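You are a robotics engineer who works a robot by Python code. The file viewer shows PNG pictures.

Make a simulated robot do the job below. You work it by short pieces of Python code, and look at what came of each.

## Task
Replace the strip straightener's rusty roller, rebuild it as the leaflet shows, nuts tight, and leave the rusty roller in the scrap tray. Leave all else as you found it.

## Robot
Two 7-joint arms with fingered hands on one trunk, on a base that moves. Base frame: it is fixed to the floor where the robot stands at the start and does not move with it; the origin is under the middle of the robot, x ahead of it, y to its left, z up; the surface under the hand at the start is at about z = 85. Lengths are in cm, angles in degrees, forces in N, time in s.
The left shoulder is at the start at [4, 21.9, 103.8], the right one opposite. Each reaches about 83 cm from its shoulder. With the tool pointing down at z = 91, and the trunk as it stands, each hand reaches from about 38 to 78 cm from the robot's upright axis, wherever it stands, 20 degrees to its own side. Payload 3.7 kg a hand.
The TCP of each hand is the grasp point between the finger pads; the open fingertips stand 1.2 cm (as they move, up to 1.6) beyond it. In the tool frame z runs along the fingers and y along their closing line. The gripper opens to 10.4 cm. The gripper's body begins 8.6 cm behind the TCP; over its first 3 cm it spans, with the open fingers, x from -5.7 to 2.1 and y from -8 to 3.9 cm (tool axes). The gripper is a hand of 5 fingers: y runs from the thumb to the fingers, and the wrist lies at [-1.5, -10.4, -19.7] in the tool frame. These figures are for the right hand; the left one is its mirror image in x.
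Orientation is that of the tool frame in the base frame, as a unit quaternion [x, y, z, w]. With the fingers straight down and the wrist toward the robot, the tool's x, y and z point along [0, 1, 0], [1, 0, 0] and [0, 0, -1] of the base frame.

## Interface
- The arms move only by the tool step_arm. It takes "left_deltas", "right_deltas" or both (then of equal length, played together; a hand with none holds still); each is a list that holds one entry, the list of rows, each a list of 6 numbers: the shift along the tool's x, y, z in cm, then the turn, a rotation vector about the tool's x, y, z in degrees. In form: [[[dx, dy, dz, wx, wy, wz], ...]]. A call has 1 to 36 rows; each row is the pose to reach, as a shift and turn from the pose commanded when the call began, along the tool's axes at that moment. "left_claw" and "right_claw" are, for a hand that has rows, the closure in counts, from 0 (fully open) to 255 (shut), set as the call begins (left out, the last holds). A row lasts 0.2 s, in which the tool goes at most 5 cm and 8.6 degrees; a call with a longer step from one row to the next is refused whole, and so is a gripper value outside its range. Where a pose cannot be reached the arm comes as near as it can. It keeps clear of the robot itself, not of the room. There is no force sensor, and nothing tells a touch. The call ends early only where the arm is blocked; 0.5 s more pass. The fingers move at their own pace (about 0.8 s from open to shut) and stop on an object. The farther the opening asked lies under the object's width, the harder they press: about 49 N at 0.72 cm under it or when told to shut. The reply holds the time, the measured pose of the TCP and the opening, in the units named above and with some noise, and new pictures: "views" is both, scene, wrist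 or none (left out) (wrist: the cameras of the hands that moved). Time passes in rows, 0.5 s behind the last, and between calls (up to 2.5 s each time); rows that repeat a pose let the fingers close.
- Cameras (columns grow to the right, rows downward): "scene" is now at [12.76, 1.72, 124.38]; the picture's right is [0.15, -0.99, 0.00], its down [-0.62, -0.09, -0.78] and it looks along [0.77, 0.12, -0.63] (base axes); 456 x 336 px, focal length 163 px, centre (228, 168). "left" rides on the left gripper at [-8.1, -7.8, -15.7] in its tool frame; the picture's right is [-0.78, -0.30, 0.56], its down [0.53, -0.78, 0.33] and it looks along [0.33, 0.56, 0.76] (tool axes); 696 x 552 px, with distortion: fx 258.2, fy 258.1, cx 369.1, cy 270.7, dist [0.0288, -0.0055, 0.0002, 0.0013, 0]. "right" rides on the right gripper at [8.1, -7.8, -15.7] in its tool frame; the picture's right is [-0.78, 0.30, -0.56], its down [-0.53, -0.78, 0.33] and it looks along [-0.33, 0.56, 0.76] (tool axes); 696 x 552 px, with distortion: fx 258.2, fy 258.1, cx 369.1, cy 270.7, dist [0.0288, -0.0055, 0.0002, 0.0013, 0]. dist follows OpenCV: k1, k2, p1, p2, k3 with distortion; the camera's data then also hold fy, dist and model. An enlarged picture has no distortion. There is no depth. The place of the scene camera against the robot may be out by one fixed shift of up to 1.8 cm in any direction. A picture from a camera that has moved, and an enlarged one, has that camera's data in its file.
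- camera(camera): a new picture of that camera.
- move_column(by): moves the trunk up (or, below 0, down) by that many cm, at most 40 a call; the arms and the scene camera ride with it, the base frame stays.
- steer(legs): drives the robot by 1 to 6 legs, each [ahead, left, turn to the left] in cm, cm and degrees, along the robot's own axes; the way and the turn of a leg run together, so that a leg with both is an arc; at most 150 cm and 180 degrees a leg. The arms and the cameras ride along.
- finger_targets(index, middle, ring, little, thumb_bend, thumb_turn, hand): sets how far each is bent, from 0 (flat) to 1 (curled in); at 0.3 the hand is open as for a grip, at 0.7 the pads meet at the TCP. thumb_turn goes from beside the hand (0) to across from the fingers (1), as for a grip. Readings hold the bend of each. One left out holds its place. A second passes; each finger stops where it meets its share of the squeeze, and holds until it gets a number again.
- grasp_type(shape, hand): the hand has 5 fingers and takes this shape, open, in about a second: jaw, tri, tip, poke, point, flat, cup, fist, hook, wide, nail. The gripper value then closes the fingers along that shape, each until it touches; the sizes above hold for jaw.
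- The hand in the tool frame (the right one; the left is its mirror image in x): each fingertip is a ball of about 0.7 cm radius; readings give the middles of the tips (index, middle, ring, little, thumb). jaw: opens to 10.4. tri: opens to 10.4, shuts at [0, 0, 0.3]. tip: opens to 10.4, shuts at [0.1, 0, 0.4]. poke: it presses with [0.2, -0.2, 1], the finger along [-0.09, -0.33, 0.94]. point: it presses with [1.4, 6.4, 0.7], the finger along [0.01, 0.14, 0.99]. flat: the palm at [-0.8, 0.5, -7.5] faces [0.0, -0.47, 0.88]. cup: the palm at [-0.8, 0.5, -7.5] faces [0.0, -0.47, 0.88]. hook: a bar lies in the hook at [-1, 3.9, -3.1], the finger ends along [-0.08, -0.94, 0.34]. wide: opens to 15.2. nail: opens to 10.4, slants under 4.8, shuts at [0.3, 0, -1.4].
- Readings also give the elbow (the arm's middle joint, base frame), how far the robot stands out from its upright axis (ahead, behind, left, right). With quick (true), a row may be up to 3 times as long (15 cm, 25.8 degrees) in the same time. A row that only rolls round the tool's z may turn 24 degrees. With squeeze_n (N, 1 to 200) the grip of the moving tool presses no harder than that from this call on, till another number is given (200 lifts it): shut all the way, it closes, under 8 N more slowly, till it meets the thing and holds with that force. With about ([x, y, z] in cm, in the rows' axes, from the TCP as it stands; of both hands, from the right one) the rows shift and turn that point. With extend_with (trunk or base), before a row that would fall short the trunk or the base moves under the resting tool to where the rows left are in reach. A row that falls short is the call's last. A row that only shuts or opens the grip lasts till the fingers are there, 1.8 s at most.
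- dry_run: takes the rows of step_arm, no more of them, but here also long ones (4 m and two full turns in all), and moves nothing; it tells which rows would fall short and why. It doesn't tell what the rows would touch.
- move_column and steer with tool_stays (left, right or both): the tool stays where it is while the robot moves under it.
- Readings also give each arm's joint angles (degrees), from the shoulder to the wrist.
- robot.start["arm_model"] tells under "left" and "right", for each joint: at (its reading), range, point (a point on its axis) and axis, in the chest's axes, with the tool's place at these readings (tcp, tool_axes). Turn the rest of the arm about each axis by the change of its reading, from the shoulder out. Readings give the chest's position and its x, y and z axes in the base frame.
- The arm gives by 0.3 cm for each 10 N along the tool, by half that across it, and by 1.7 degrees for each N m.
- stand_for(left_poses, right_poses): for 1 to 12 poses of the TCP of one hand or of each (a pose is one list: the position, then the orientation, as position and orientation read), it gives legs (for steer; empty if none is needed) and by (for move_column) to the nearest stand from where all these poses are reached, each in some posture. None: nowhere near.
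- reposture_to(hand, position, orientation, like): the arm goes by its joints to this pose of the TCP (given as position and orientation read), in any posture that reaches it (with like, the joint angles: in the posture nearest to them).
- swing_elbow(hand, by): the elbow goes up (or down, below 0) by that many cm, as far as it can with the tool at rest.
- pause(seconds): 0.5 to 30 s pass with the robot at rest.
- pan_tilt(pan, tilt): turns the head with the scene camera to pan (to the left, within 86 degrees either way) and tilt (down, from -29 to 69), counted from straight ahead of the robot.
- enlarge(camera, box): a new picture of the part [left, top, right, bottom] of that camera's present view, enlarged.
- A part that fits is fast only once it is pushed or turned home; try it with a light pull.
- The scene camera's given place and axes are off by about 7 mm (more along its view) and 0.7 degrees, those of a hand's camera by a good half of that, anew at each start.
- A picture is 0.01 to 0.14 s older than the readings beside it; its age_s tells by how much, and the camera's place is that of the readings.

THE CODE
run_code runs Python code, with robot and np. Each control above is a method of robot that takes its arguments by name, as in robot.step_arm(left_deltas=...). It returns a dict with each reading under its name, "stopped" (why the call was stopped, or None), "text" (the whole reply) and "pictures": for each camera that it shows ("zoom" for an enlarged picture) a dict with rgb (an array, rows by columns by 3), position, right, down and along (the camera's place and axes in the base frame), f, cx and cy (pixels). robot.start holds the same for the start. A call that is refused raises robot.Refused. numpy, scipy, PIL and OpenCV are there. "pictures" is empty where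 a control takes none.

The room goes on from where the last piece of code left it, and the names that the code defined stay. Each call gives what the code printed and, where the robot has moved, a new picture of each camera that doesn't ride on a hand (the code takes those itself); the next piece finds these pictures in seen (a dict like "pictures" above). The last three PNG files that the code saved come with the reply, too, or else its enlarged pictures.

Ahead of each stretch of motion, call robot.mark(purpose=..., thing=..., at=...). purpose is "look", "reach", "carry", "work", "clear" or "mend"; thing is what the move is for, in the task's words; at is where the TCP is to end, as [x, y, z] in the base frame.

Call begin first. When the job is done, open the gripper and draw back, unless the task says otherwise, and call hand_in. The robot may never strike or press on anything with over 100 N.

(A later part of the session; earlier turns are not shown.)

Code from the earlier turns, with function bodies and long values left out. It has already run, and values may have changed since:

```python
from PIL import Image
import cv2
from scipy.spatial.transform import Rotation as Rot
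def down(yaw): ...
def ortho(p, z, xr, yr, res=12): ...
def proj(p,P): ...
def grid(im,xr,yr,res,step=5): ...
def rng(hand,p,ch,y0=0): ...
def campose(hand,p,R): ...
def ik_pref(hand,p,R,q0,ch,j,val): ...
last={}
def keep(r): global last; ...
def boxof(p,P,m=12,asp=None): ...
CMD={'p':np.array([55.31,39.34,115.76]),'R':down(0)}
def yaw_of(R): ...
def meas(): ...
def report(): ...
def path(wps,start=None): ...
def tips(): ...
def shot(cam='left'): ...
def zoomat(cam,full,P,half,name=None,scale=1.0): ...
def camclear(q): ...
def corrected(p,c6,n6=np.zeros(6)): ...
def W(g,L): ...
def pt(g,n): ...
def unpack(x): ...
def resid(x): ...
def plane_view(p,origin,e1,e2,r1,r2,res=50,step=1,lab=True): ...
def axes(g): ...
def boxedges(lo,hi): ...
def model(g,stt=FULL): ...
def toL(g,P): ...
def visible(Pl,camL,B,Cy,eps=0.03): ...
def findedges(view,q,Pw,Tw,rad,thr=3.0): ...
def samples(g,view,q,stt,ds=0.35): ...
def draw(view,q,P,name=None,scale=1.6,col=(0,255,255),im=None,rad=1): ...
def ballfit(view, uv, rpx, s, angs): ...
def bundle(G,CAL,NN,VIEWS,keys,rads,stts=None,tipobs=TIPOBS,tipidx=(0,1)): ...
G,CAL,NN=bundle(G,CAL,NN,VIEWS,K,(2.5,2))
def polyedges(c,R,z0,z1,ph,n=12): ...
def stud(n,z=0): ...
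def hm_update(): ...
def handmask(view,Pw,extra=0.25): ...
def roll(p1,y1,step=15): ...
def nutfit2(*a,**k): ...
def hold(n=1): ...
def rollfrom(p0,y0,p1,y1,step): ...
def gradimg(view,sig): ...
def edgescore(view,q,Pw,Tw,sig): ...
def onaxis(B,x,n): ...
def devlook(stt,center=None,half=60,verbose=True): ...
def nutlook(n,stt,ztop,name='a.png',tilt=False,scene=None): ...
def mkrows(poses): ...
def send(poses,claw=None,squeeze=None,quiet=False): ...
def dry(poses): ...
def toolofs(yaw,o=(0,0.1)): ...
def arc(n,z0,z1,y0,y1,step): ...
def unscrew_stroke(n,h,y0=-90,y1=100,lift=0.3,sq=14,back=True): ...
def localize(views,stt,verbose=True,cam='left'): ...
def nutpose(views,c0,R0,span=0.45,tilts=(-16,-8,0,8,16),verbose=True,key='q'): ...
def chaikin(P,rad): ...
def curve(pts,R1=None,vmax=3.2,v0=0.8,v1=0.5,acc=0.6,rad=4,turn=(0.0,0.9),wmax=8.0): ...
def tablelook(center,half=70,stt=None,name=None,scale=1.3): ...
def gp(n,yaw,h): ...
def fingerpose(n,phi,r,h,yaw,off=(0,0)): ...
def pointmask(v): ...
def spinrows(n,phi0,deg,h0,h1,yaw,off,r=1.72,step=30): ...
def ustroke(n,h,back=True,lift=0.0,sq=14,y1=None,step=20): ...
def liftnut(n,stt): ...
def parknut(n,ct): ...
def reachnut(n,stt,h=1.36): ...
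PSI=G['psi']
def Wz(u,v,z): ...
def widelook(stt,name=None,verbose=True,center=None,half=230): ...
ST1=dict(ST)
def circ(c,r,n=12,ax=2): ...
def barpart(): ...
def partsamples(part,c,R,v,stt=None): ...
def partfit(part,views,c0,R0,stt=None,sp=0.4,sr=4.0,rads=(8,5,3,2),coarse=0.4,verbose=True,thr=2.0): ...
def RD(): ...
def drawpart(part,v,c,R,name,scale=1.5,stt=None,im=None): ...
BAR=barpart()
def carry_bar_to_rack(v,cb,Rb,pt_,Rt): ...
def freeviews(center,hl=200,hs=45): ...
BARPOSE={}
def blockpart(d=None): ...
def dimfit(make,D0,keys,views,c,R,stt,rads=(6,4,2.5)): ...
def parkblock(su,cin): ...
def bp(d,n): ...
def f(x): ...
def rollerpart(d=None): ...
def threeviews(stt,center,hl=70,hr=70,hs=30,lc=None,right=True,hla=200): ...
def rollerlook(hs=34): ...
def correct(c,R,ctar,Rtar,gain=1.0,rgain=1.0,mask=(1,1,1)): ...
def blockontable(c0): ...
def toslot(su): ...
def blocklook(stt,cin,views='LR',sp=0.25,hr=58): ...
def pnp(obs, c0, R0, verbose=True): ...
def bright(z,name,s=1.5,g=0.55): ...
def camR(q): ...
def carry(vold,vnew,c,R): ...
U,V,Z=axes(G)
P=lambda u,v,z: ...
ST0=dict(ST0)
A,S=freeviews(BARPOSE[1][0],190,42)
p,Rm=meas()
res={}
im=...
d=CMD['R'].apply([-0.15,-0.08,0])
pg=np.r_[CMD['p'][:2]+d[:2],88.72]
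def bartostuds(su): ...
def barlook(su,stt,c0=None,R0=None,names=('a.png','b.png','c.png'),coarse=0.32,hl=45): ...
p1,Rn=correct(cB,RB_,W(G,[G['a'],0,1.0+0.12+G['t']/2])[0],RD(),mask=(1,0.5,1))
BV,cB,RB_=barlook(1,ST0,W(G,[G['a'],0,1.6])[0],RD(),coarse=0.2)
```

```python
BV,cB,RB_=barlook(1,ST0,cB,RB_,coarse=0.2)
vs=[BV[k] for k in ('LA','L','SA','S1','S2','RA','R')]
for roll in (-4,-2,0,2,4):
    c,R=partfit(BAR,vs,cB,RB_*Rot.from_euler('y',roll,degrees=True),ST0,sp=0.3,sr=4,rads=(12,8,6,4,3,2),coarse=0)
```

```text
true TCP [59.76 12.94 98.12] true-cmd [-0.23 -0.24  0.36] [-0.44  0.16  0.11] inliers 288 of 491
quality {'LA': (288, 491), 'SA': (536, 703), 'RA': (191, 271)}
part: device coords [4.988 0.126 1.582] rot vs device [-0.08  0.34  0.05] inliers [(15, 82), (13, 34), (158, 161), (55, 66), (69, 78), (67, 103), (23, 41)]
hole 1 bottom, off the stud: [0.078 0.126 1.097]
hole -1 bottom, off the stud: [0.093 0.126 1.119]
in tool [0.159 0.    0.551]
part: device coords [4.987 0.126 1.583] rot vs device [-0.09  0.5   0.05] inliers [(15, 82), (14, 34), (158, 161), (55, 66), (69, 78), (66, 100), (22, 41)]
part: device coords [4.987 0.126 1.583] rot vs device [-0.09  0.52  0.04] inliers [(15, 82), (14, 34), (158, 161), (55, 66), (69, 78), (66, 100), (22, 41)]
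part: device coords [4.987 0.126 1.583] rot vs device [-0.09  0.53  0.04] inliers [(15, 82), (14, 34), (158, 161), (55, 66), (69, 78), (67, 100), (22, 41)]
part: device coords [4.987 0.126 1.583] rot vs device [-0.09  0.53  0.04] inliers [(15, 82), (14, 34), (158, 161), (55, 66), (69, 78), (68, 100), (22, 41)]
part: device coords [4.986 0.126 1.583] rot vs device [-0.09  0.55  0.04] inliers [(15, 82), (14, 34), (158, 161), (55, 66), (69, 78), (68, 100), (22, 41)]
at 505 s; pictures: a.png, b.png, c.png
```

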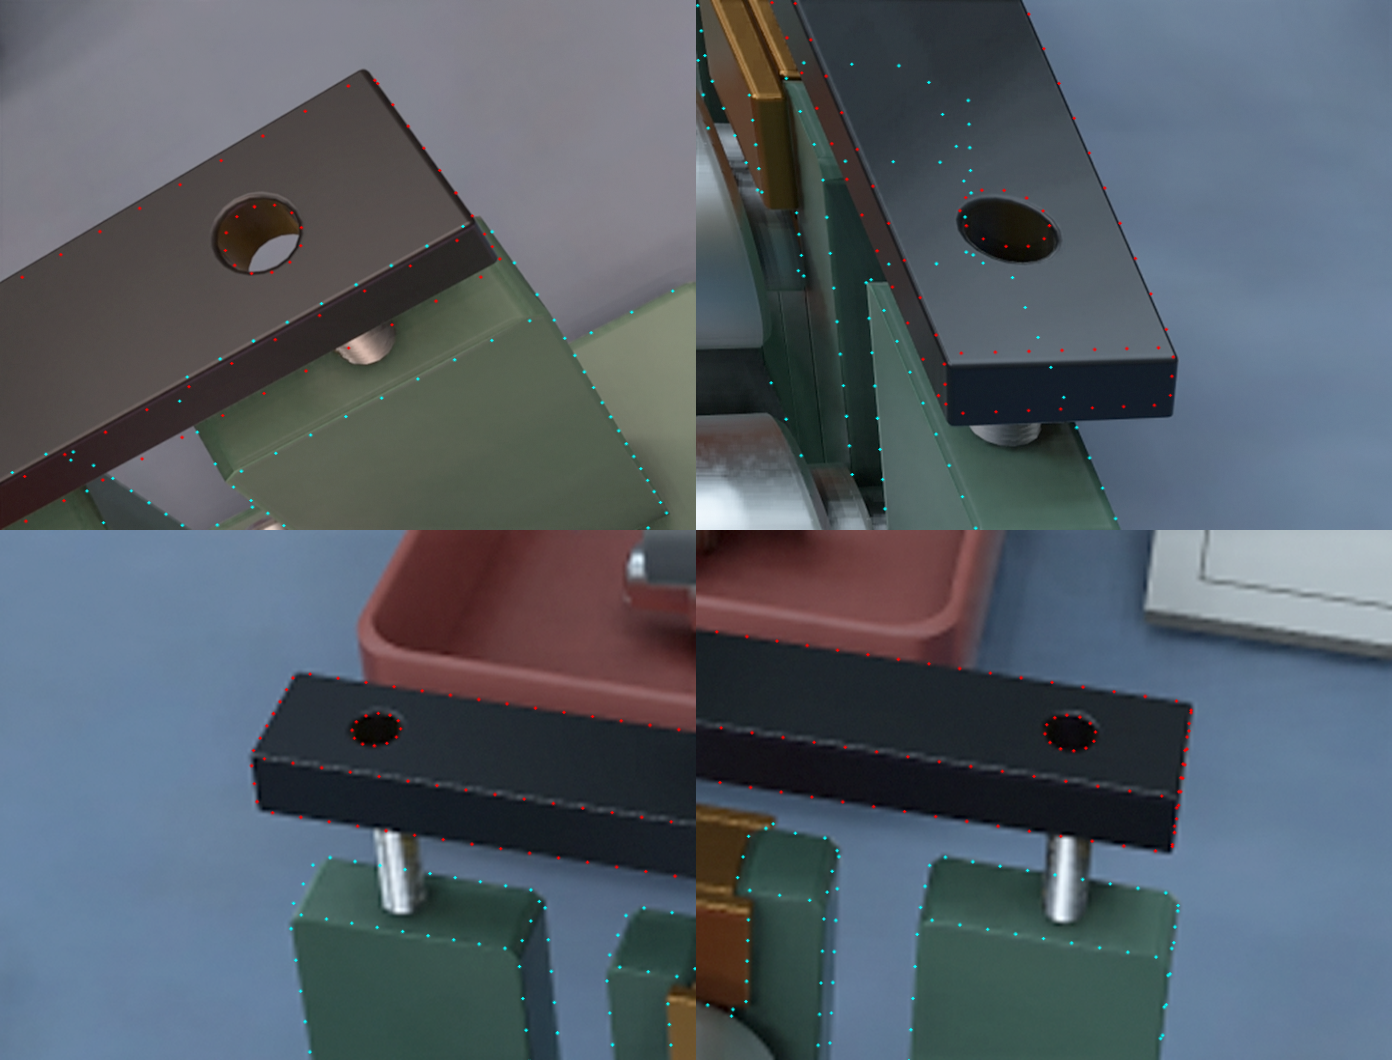

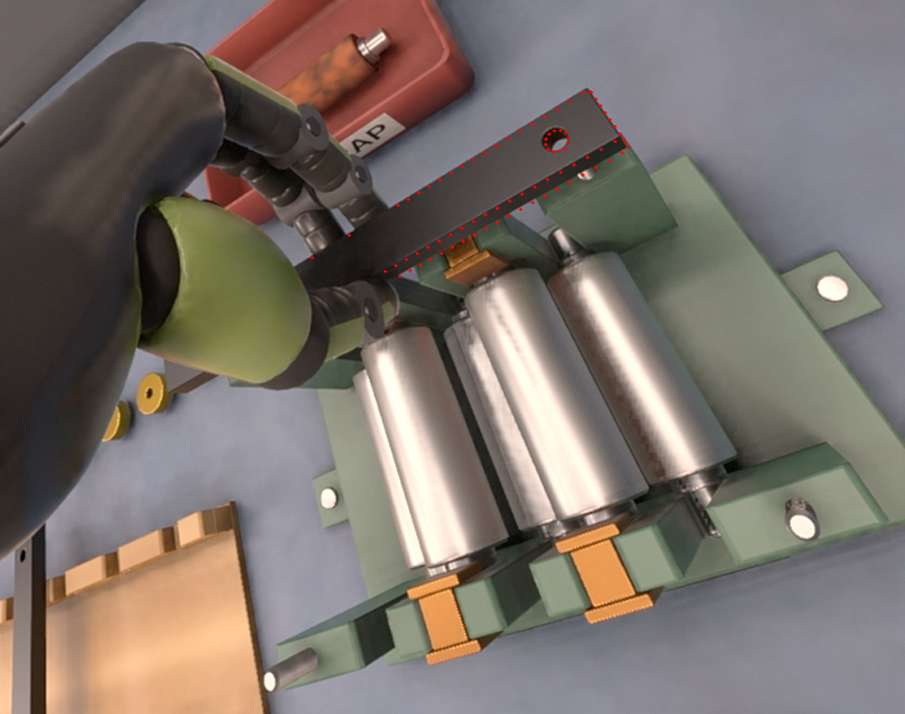

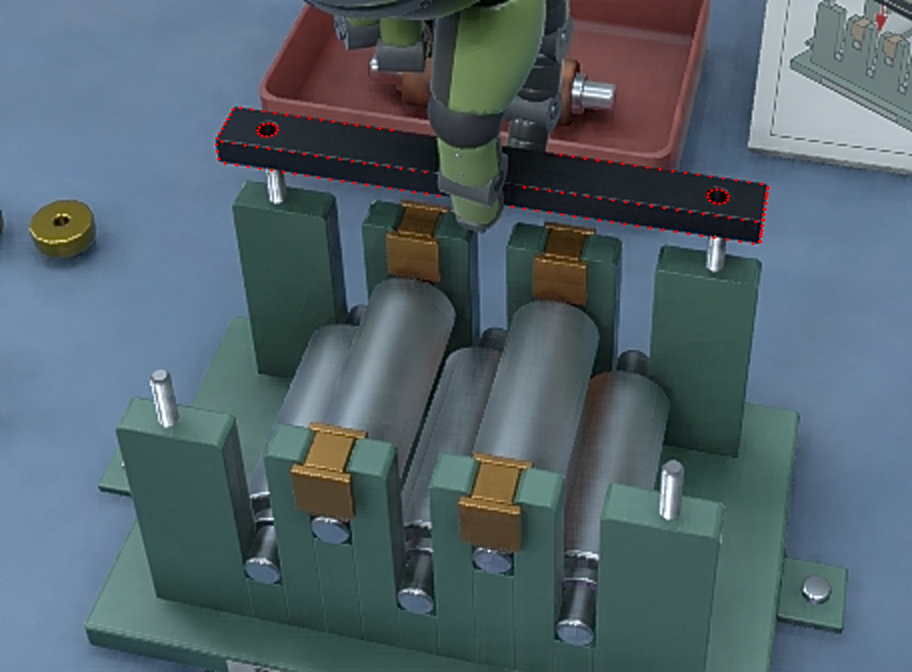

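```python
p1=CMD['p']-0.07*U-0.11*V; Rn=CMD['R']
robot.mark(purpose='carry',thing='far bar',at=[float(v) for v in p1-[0,0,1.95]])
send([(p1-[0,0,d],Rn) for d in (0.0,0.12,0.28,0.48,0.72,0.95,0.95)]); print(tips()[[0,1,4]].tolist())
BV,cB,RB_=barlook(1,ST0,W(G,[G['a'],0,0.65])[0],RD(),coarse=0.32)
```

```text
t=506.0 cmd [59.91 13.08 96.81] yaw -3.2 | meas-cmd [-0.09 -0.17 -0.1 ] [-0.28  0.09 -0.08] | open 0.98 | q [110, 33, -109, 108, 67, -67, 79] chest z 113.72
[[-1.02, 1.19, 0.41], [0.83, 1.39, 0.32], [-0.09, -1.5, 0.23]]
true TCP [59.77 12.95 96.73] true-cmd [-0.14 -0.12 -0.09] [-0.36  0.28  0.01] inliers 269 of 438
quality {'LA': (269, 438), 'SA': (492, 631), 'RA': (166, 243)}
part: device coords [ 4.899 -0.     0.65 ] rot vs device [0. 0. 0.] inliers [(33, 75), (9, 34), (77, 159), (11, 43), (26, 78), (71, 116), (20, 48)]
hole 1 bottom, off the stud: [-0.    -0.     0.177]
hole -1 bottom, off the stud: [-0.    -0.     0.177]
in tool [ 0.021 -0.11   0.086]
at 506 s; pictures: scene, a.png, b.png, c.png
```

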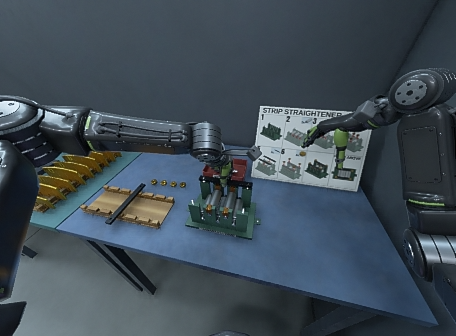

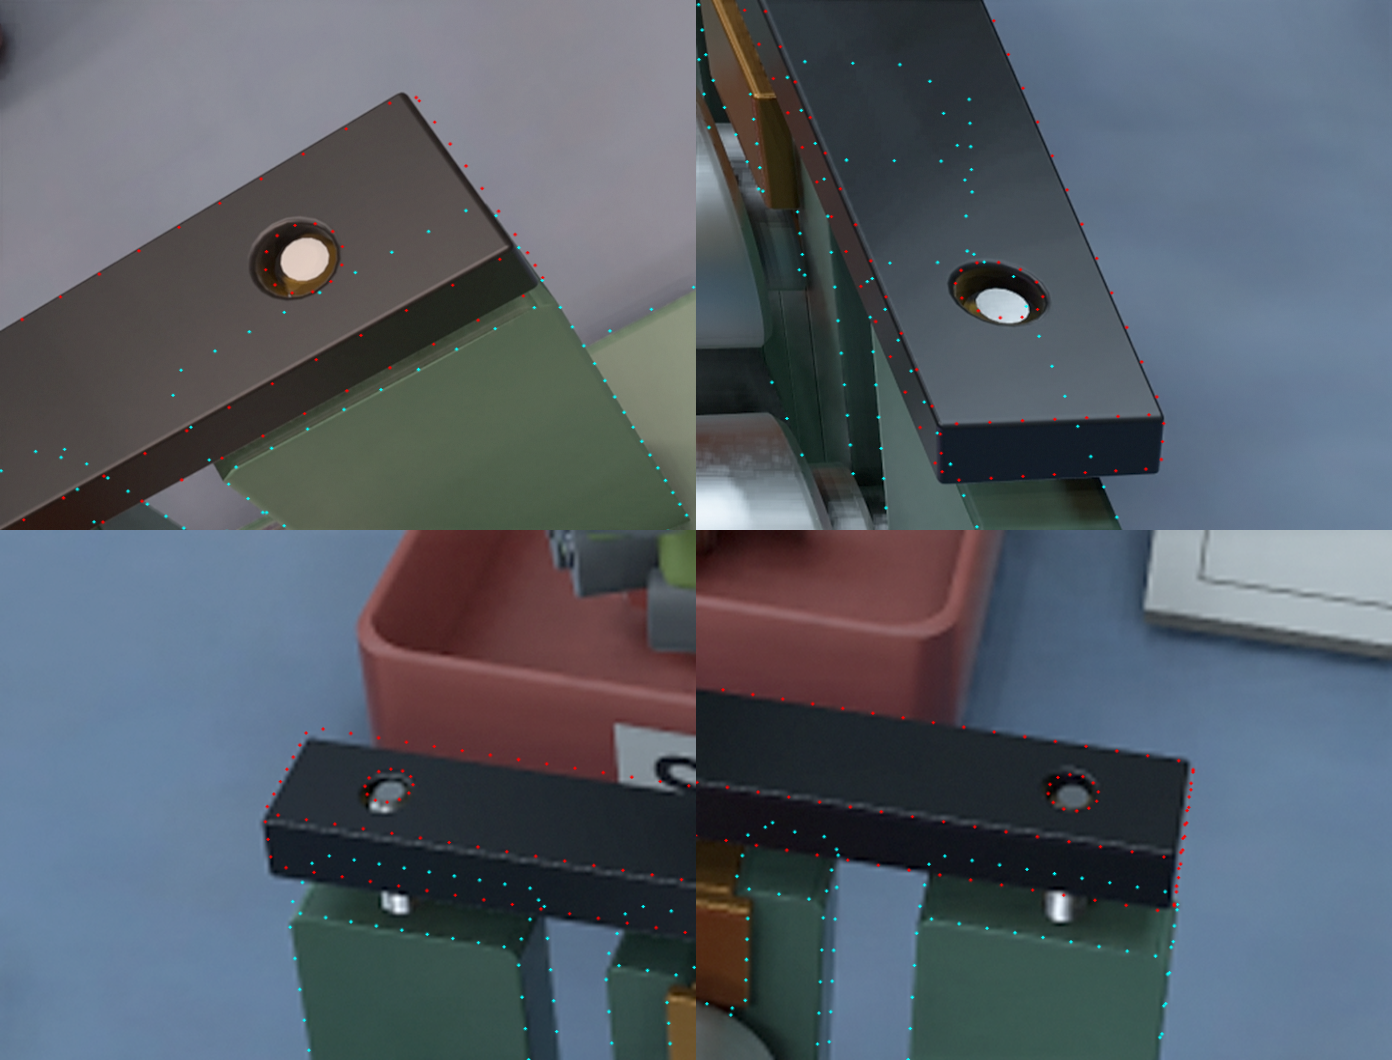

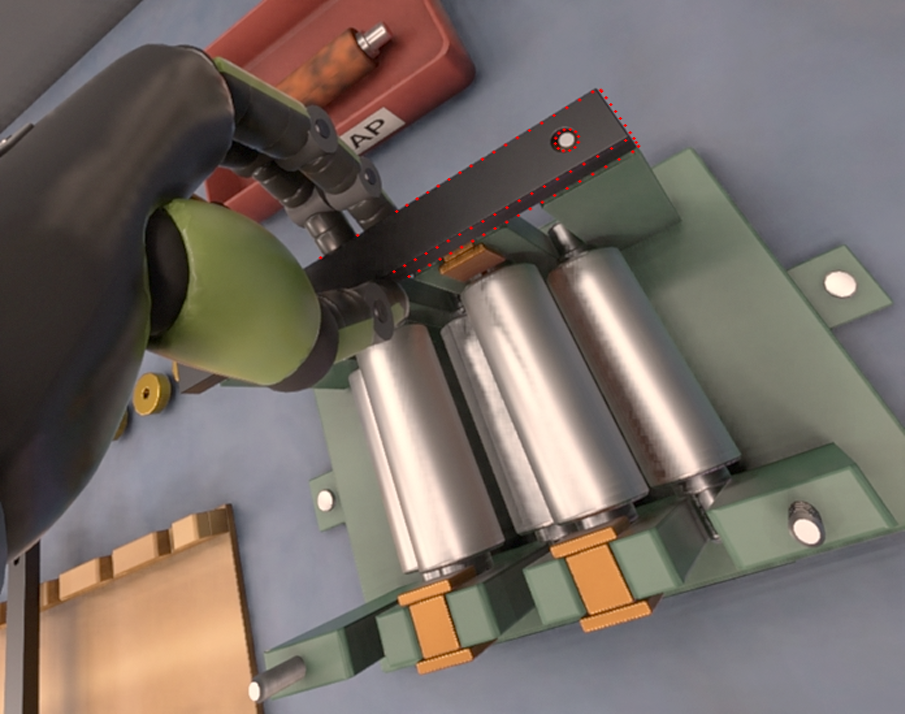

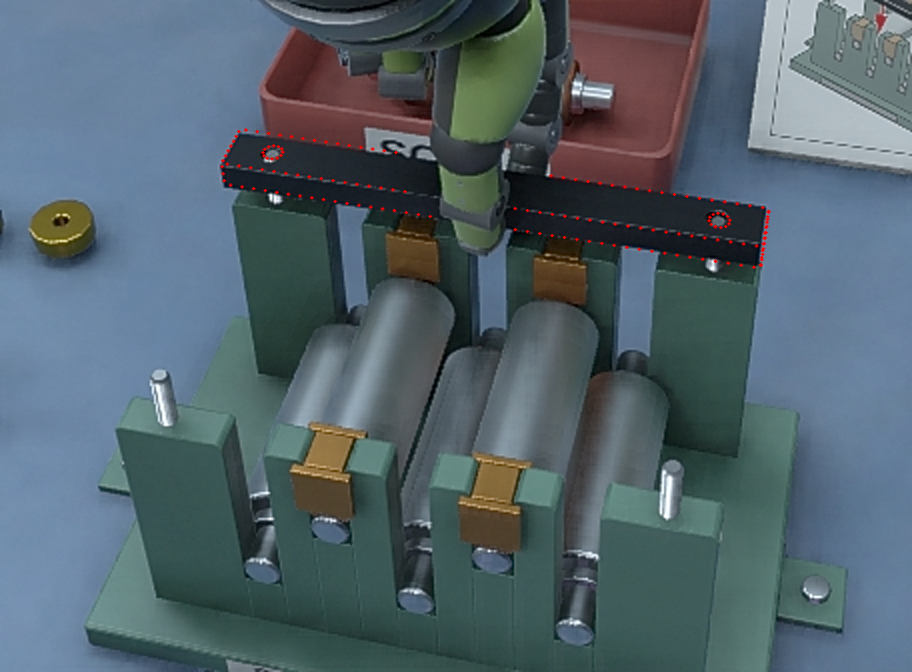

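```python
p1=CMD['p'].copy(); Rn=CMD['R']
send([(p1-[0,0,d],Rn) for d in (0.25,0.55,0.82,1.0)],quiet=True)
robot.mark(purpose='clear',thing='far bar',at=[float(v) for v in CMD['p']+[0,0,5]])
send(hold(1),claw=172)
pb=np.array([53.15,47.25,90.75])
robot.mark(purpose='reach',thing='near bar',at=[53.15,47.25,88.8])
rows=curve([CMD['p']+[0,0,6.5],np.array([56,30,102.]),pb+[0,0,8],pb],down(86),rad=[3,6,5],vmax=3.2,v0=0.6,v1=0.4,acc=0.55,turn=(0.14,0.85)); print(dry(rows),len(rows))
send(rows+rows[-1:]); print(tips()[[0,1,4]])
STf=dict(ST0); STf['bars']=(1,); print(ST1); CUR=STf
A,S=freeviews(BARPOSE[-1][0],190,42); p,Rm=meas()
cB,RB_=partfit(BAR,[A],*res[-1],None,sp=0.35,sr=1.5,rads=(8,6,4,3,2),coarse=0.32)
print('bar in tool',Rm.inv().apply(cB-p), 'world',cB.round(2)); drawpart(BAR,A,cB,RB_,'a.png',1.4)
Sf=shot('scene'); SA=zoomat('scene',Sf,[Wz(2,0,94)],36); localize([SA],STf,False,'scene'); print(SA['qual']); draw(SA,SA['q'],samples(G,SA,SA['q'],STf)[2],'b.png',2.2)
```

```text
t=508.5 cmd [59.91 13.08 95.81] yaw -3.2 | meas-cmd [-0.19 -0.08  0.05] [-0.28  0.09 -0.08] | open 3.39 | q [109, 33, -109, 108, 66, -67, 80] chest z 113.72
every row is in reach 20
t=513.8 cmd [53.15 47.25 90.75] yaw 86.0 | meas-cmd [ 0.01  0.01 -0.11] [-0.45  0.25 -0.24] | open 3.29 | q [112, 62, -124, 105, 67, -96, 128] chest z 113.76
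[[-0.88  2.39  0.38]
 [ 0.75  2.39  0.39]
 [-0.01 -2.51  0.35]]
{'nuts': (), 'bars': (-1,), 'blocks': ((-1, 1), (-1, -1), (1, 1), (1, -1)), 'upper': (1, -1)}
part: device coords [-4.176 33.503 -7.557] rot vs device [ 0.36 -0.41 89.17] inliers [(92, 95)]
bar in tool [ 0.19  -0.224  2.208] world [52.94 47.03 88.44]
(423, 532)
at 514 s; pictures: scene, a.png, b.png
```

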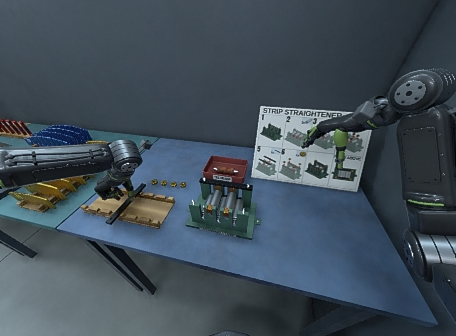

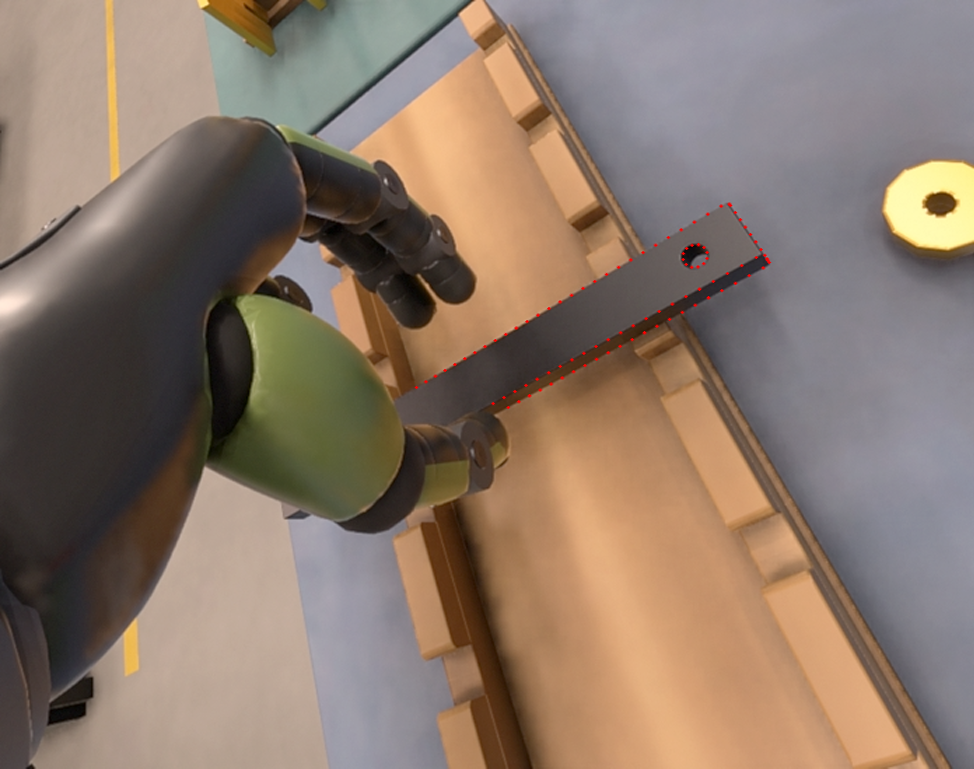

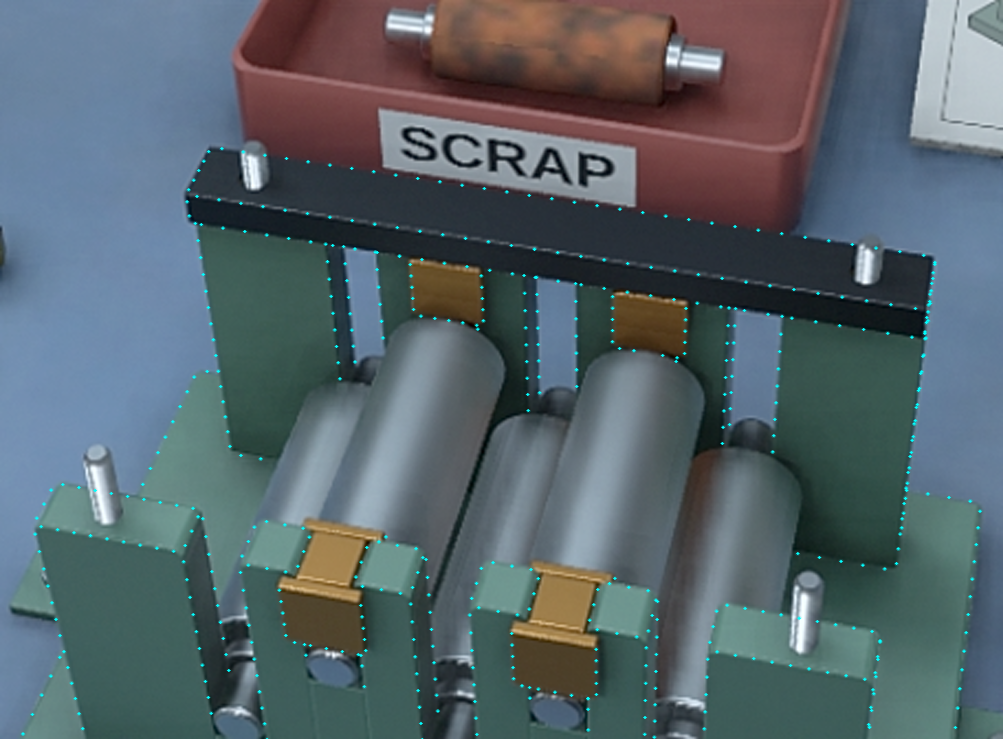

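```python
d=CMD['R'].apply([0.12,-0.1,0]); pg=np.r_[CMD['p'][:2]+d[:2],88.76]
robot.mark(purpose='reach',thing='near bar',at=[float(v) for v in pg])
send([(pg+[0,0,1.15],CMD['R']),(pg+[0,0,0.4],CMD['R']),(pg,CMD['R'])],quiet=True)
send(hold(1),claw=255,squeeze=16); print(tips()[[0,1,4]])
assert 0.8<last['left_opening']<1.8
bartostuds(-1)
BV,cB,RB_=barlook(-1,STf)
```

```text
t=516.1 cmd [53.02 47.16 88.76] yaw 86.0 | meas-cmd [ 0.13 -0.06 -0.03] [-0.34  0.24 -0.24] | open 1.23 | q [109, 61, -124, 105, 66, -94, 130] chest z 113.76
[[-0.87  1.31  0.38]
 [ 0.92  1.36  0.43]
 [-0.07 -1.52  0.32]]
t=521.5 cmd [50.14 13.78 98.19] yaw -4.0 | meas-cmd [-0.12 -0.11 -0.04] [-0.15  0.33  0.03] | open 1.2 | q [117, 38, -110, 130, 67, -73, 92] chest z 113.62
[[-0.87, 1.31, 0.38], [0.81, 1.36, 0.41], [-0.03, -1.42, 0.3]]
true TCP [50.06 13.78 98.25] true-cmd [-0.08 -0.    0.06] [-0.17  0.52  0.03] inliers 288 of 408
quality {'LA': (288, 408), 'SA': (459, 629), 'RA': (230, 355)}
part: device coords [-4.873  0.142  1.76 ] rot vs device [-1.54 -0.06  0.82] inliers [(69, 84), (31, 52), (117, 132), (35, 42), (49, 73)]
hole 1 bottom, off the stud: [-0.08   0.126  1.085]
hole -1 bottom, off the stud: [0.134 0.133 1.488]
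in tool [ 0.014 -0.13   0.504]
at 522 s; pictures: scene, a.png, b.png, c.png
```

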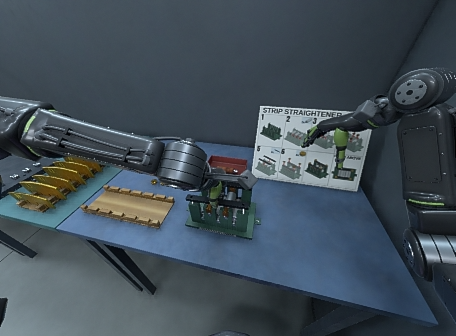

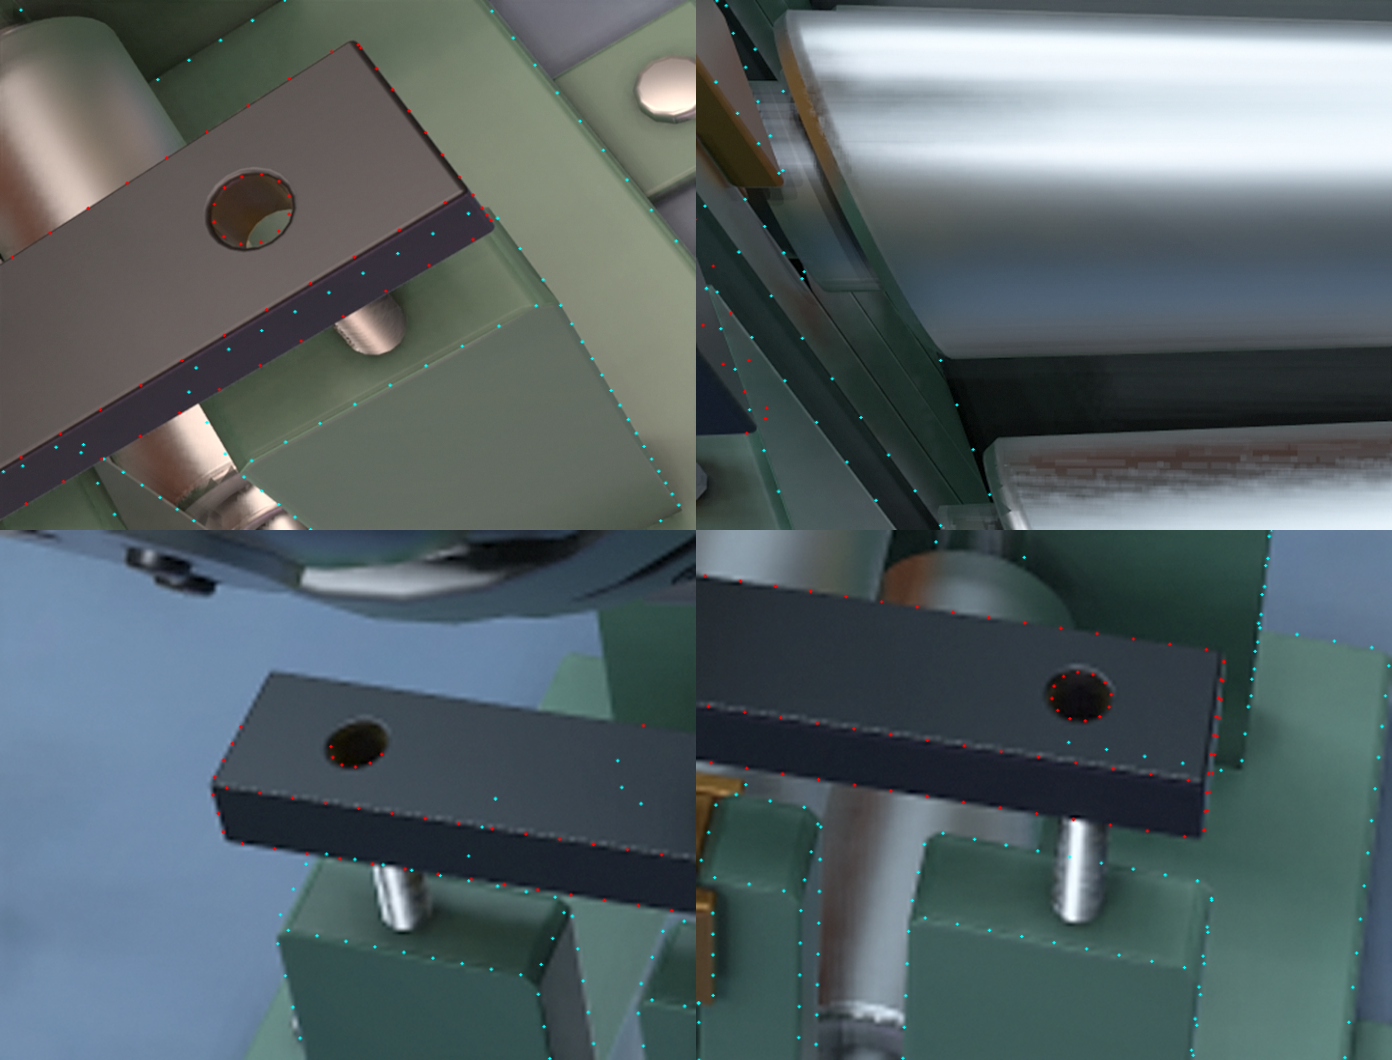

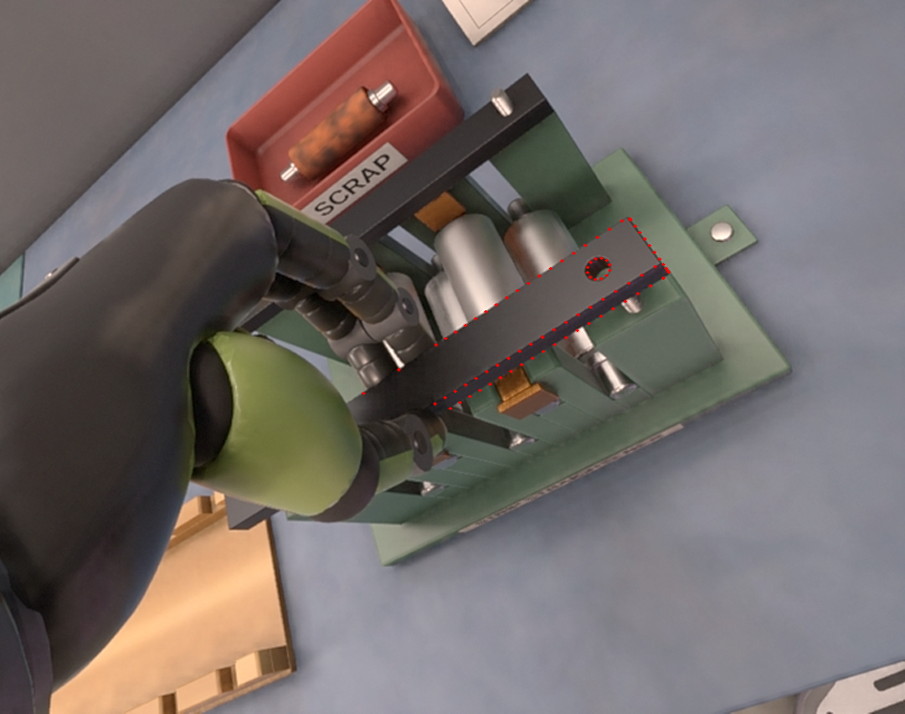

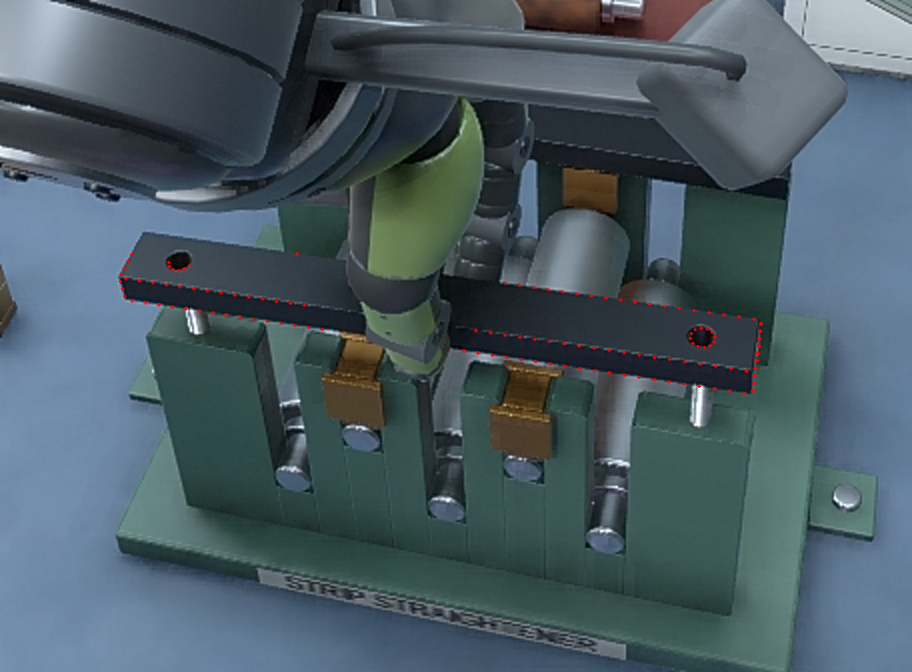

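```python
HANDP=BV['L']['true'][0]
p1,Rn=correct(cB,RB_,W(G,[-G['a'],0,1.0+0.12+G['t']/2])[0],RD(),mask=(1,0,1))
robot.mark(purpose='carry',thing='near bar',at=[float(v) for v in p1-[0,0,2.05]])
send([(p1+[0,0,0.12],Rn),(p1,Rn),(p1,Rn)]); print(tips()[[0,1,4]].tolist())
BV,cB,RB_=barlook(-1,STf,W(G,[-G['a']+0.01,0.01,1.61])[0],RD(),coarse=0.2)
```

```text
t=522.5 cmd [50.1  13.63 98.02] yaw -4.8 | meas-cmd [-0.17 -0.04 -0.09] [-0.07  0.21  0.36] | open 1.21 | q [117, 37, -110, 130, 67, -74, 92] chest z 113.62
[[-0.87, 1.31, 0.38], [0.68, 1.22, 0.37], [0.09, -1.47, 0.32]]
true TCP [49.87 13.71 98.12] true-cmd [-0.22  0.09  0.09] [-0.01  0.39  0.48] inliers 300 of 411
quality {'LA': (300, 411), 'SA': (398, 592), 'RA': (232, 347)}
part: device coords [-4.9    0.003  1.524] rot vs device [ 1.31 -1.48  1.05] inliers [(65, 84), (19, 51), (103, 112), (33, 34), (52, 67)]
hole 1 bottom, off the stud: [-0.128  0.011  1.221]
hole -1 bottom, off the stud: [0.152 0.017 0.882]
in tool [-0.063  0.02   0.599]
at 522 s; pictures: scene, a.png, b.png, c.png
```

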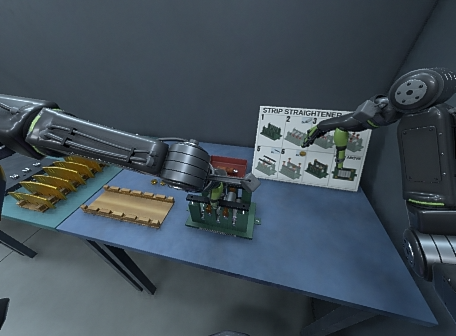

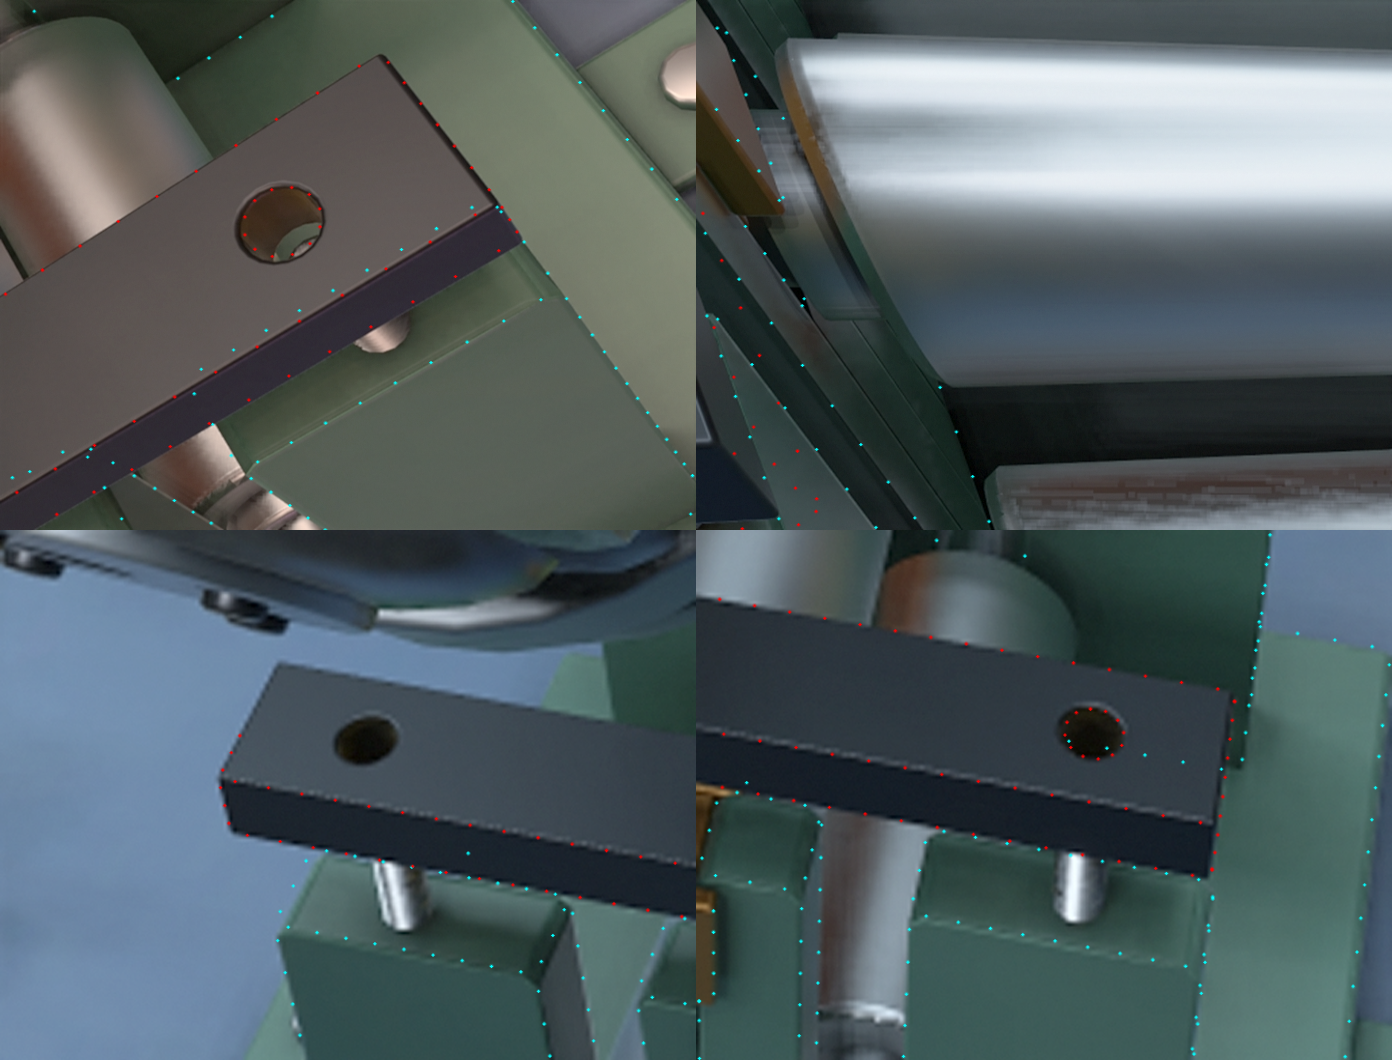

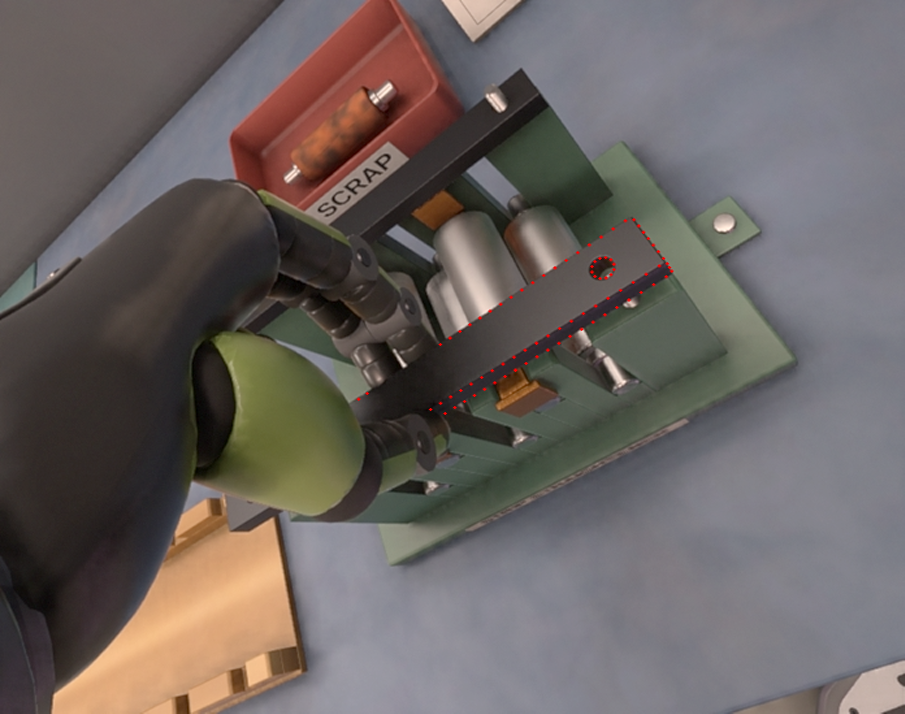

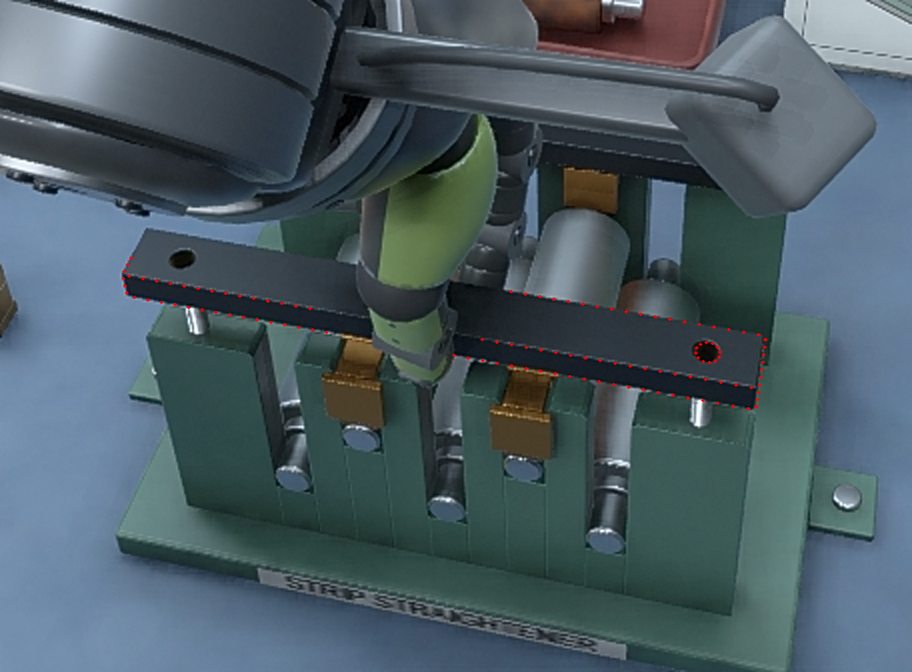

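```python
Rf=shot('right'); RA=BV['RA']; RC=zoomat('right',Rf,[W(G,[-4.2,-7.0,1.5])[0]],60); RC['q']=corrected(RC,CAL['right'],RA['n6']); RC['hand']=RC['true']=BV['L']['hand']
vs=[BV[k] for k in ('LA','L','SA','S1','S2')]+[RC,BV['R']]
best=None
for du in (-0.15,-0.05,0.05):
  for yaw in (-0.6,0.2):
    c,R=partfit(BAR,vs,W(G,[-4.9+du,0.0,1.55-du*1.4])[0],RD()*Rot.from_euler('z',yaw,degrees=True),STf,sp=0.3,sr=2.5,rads=(12,8,5,3,2),coarse=0)
im=draw(RC,RC['q'],samples(G,RC,RC['q'],STf)[2],None,1.5); drawpart(BAR,RC,c,R,'a.png',1.5,STf,im=im)
v=BV['L']; drawpart(BAR,v,c,R,'b.png',1.5,STf); v=BV['S1']; drawpart(BAR,v,c,R,'c.png',2.0,None)
```

```text
part: device coords [-4.899  0.03   1.518] rot vs device [ 0.85 -0.83  0.75] inliers [(54, 84), (21, 49), (112, 116), (33, 34), (55, 68), (4, 6), (4, 5)]
part: device coords [-4.907  0.002  1.533] rot vs device [ 1.22 -1.35  1.  ] inliers [(61, 84), (23, 51), (103, 112), (33, 34), (51, 67), (3, 6), (3, 4)]
part: device coords [-4.906  0.002  1.532] rot vs device [ 1.23 -1.44  1.  ] inliers [(60, 84), (22, 51), (103, 112), (33, 34), (51, 67), (3, 6), (4, 5)]
part: device coords [-4.951  0.014  1.599] rot vs device [ 0.31 -1.04  0.42] inliers [(30, 84), (23, 55), (115, 116), (31, 34), (27, 75), (7, 7), (4, 8)]
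part: device coords [-4.95   0.014  1.598] rot vs device [ 0.31 -1.04  0.42] inliers [(30, 84), (22, 55), (114, 116), (31, 34), (30, 75), (7, 7), (4, 8)]
part: device coords [-4.895  0.041  1.515] rot vs device [ 0.71 -1.03  0.64] inliers [(48, 85), (25, 54), (117, 124), (33, 34), (48, 75), (4, 6), (3, 5)]
at 522 s; pictures: a.png, b.png, c.png
```

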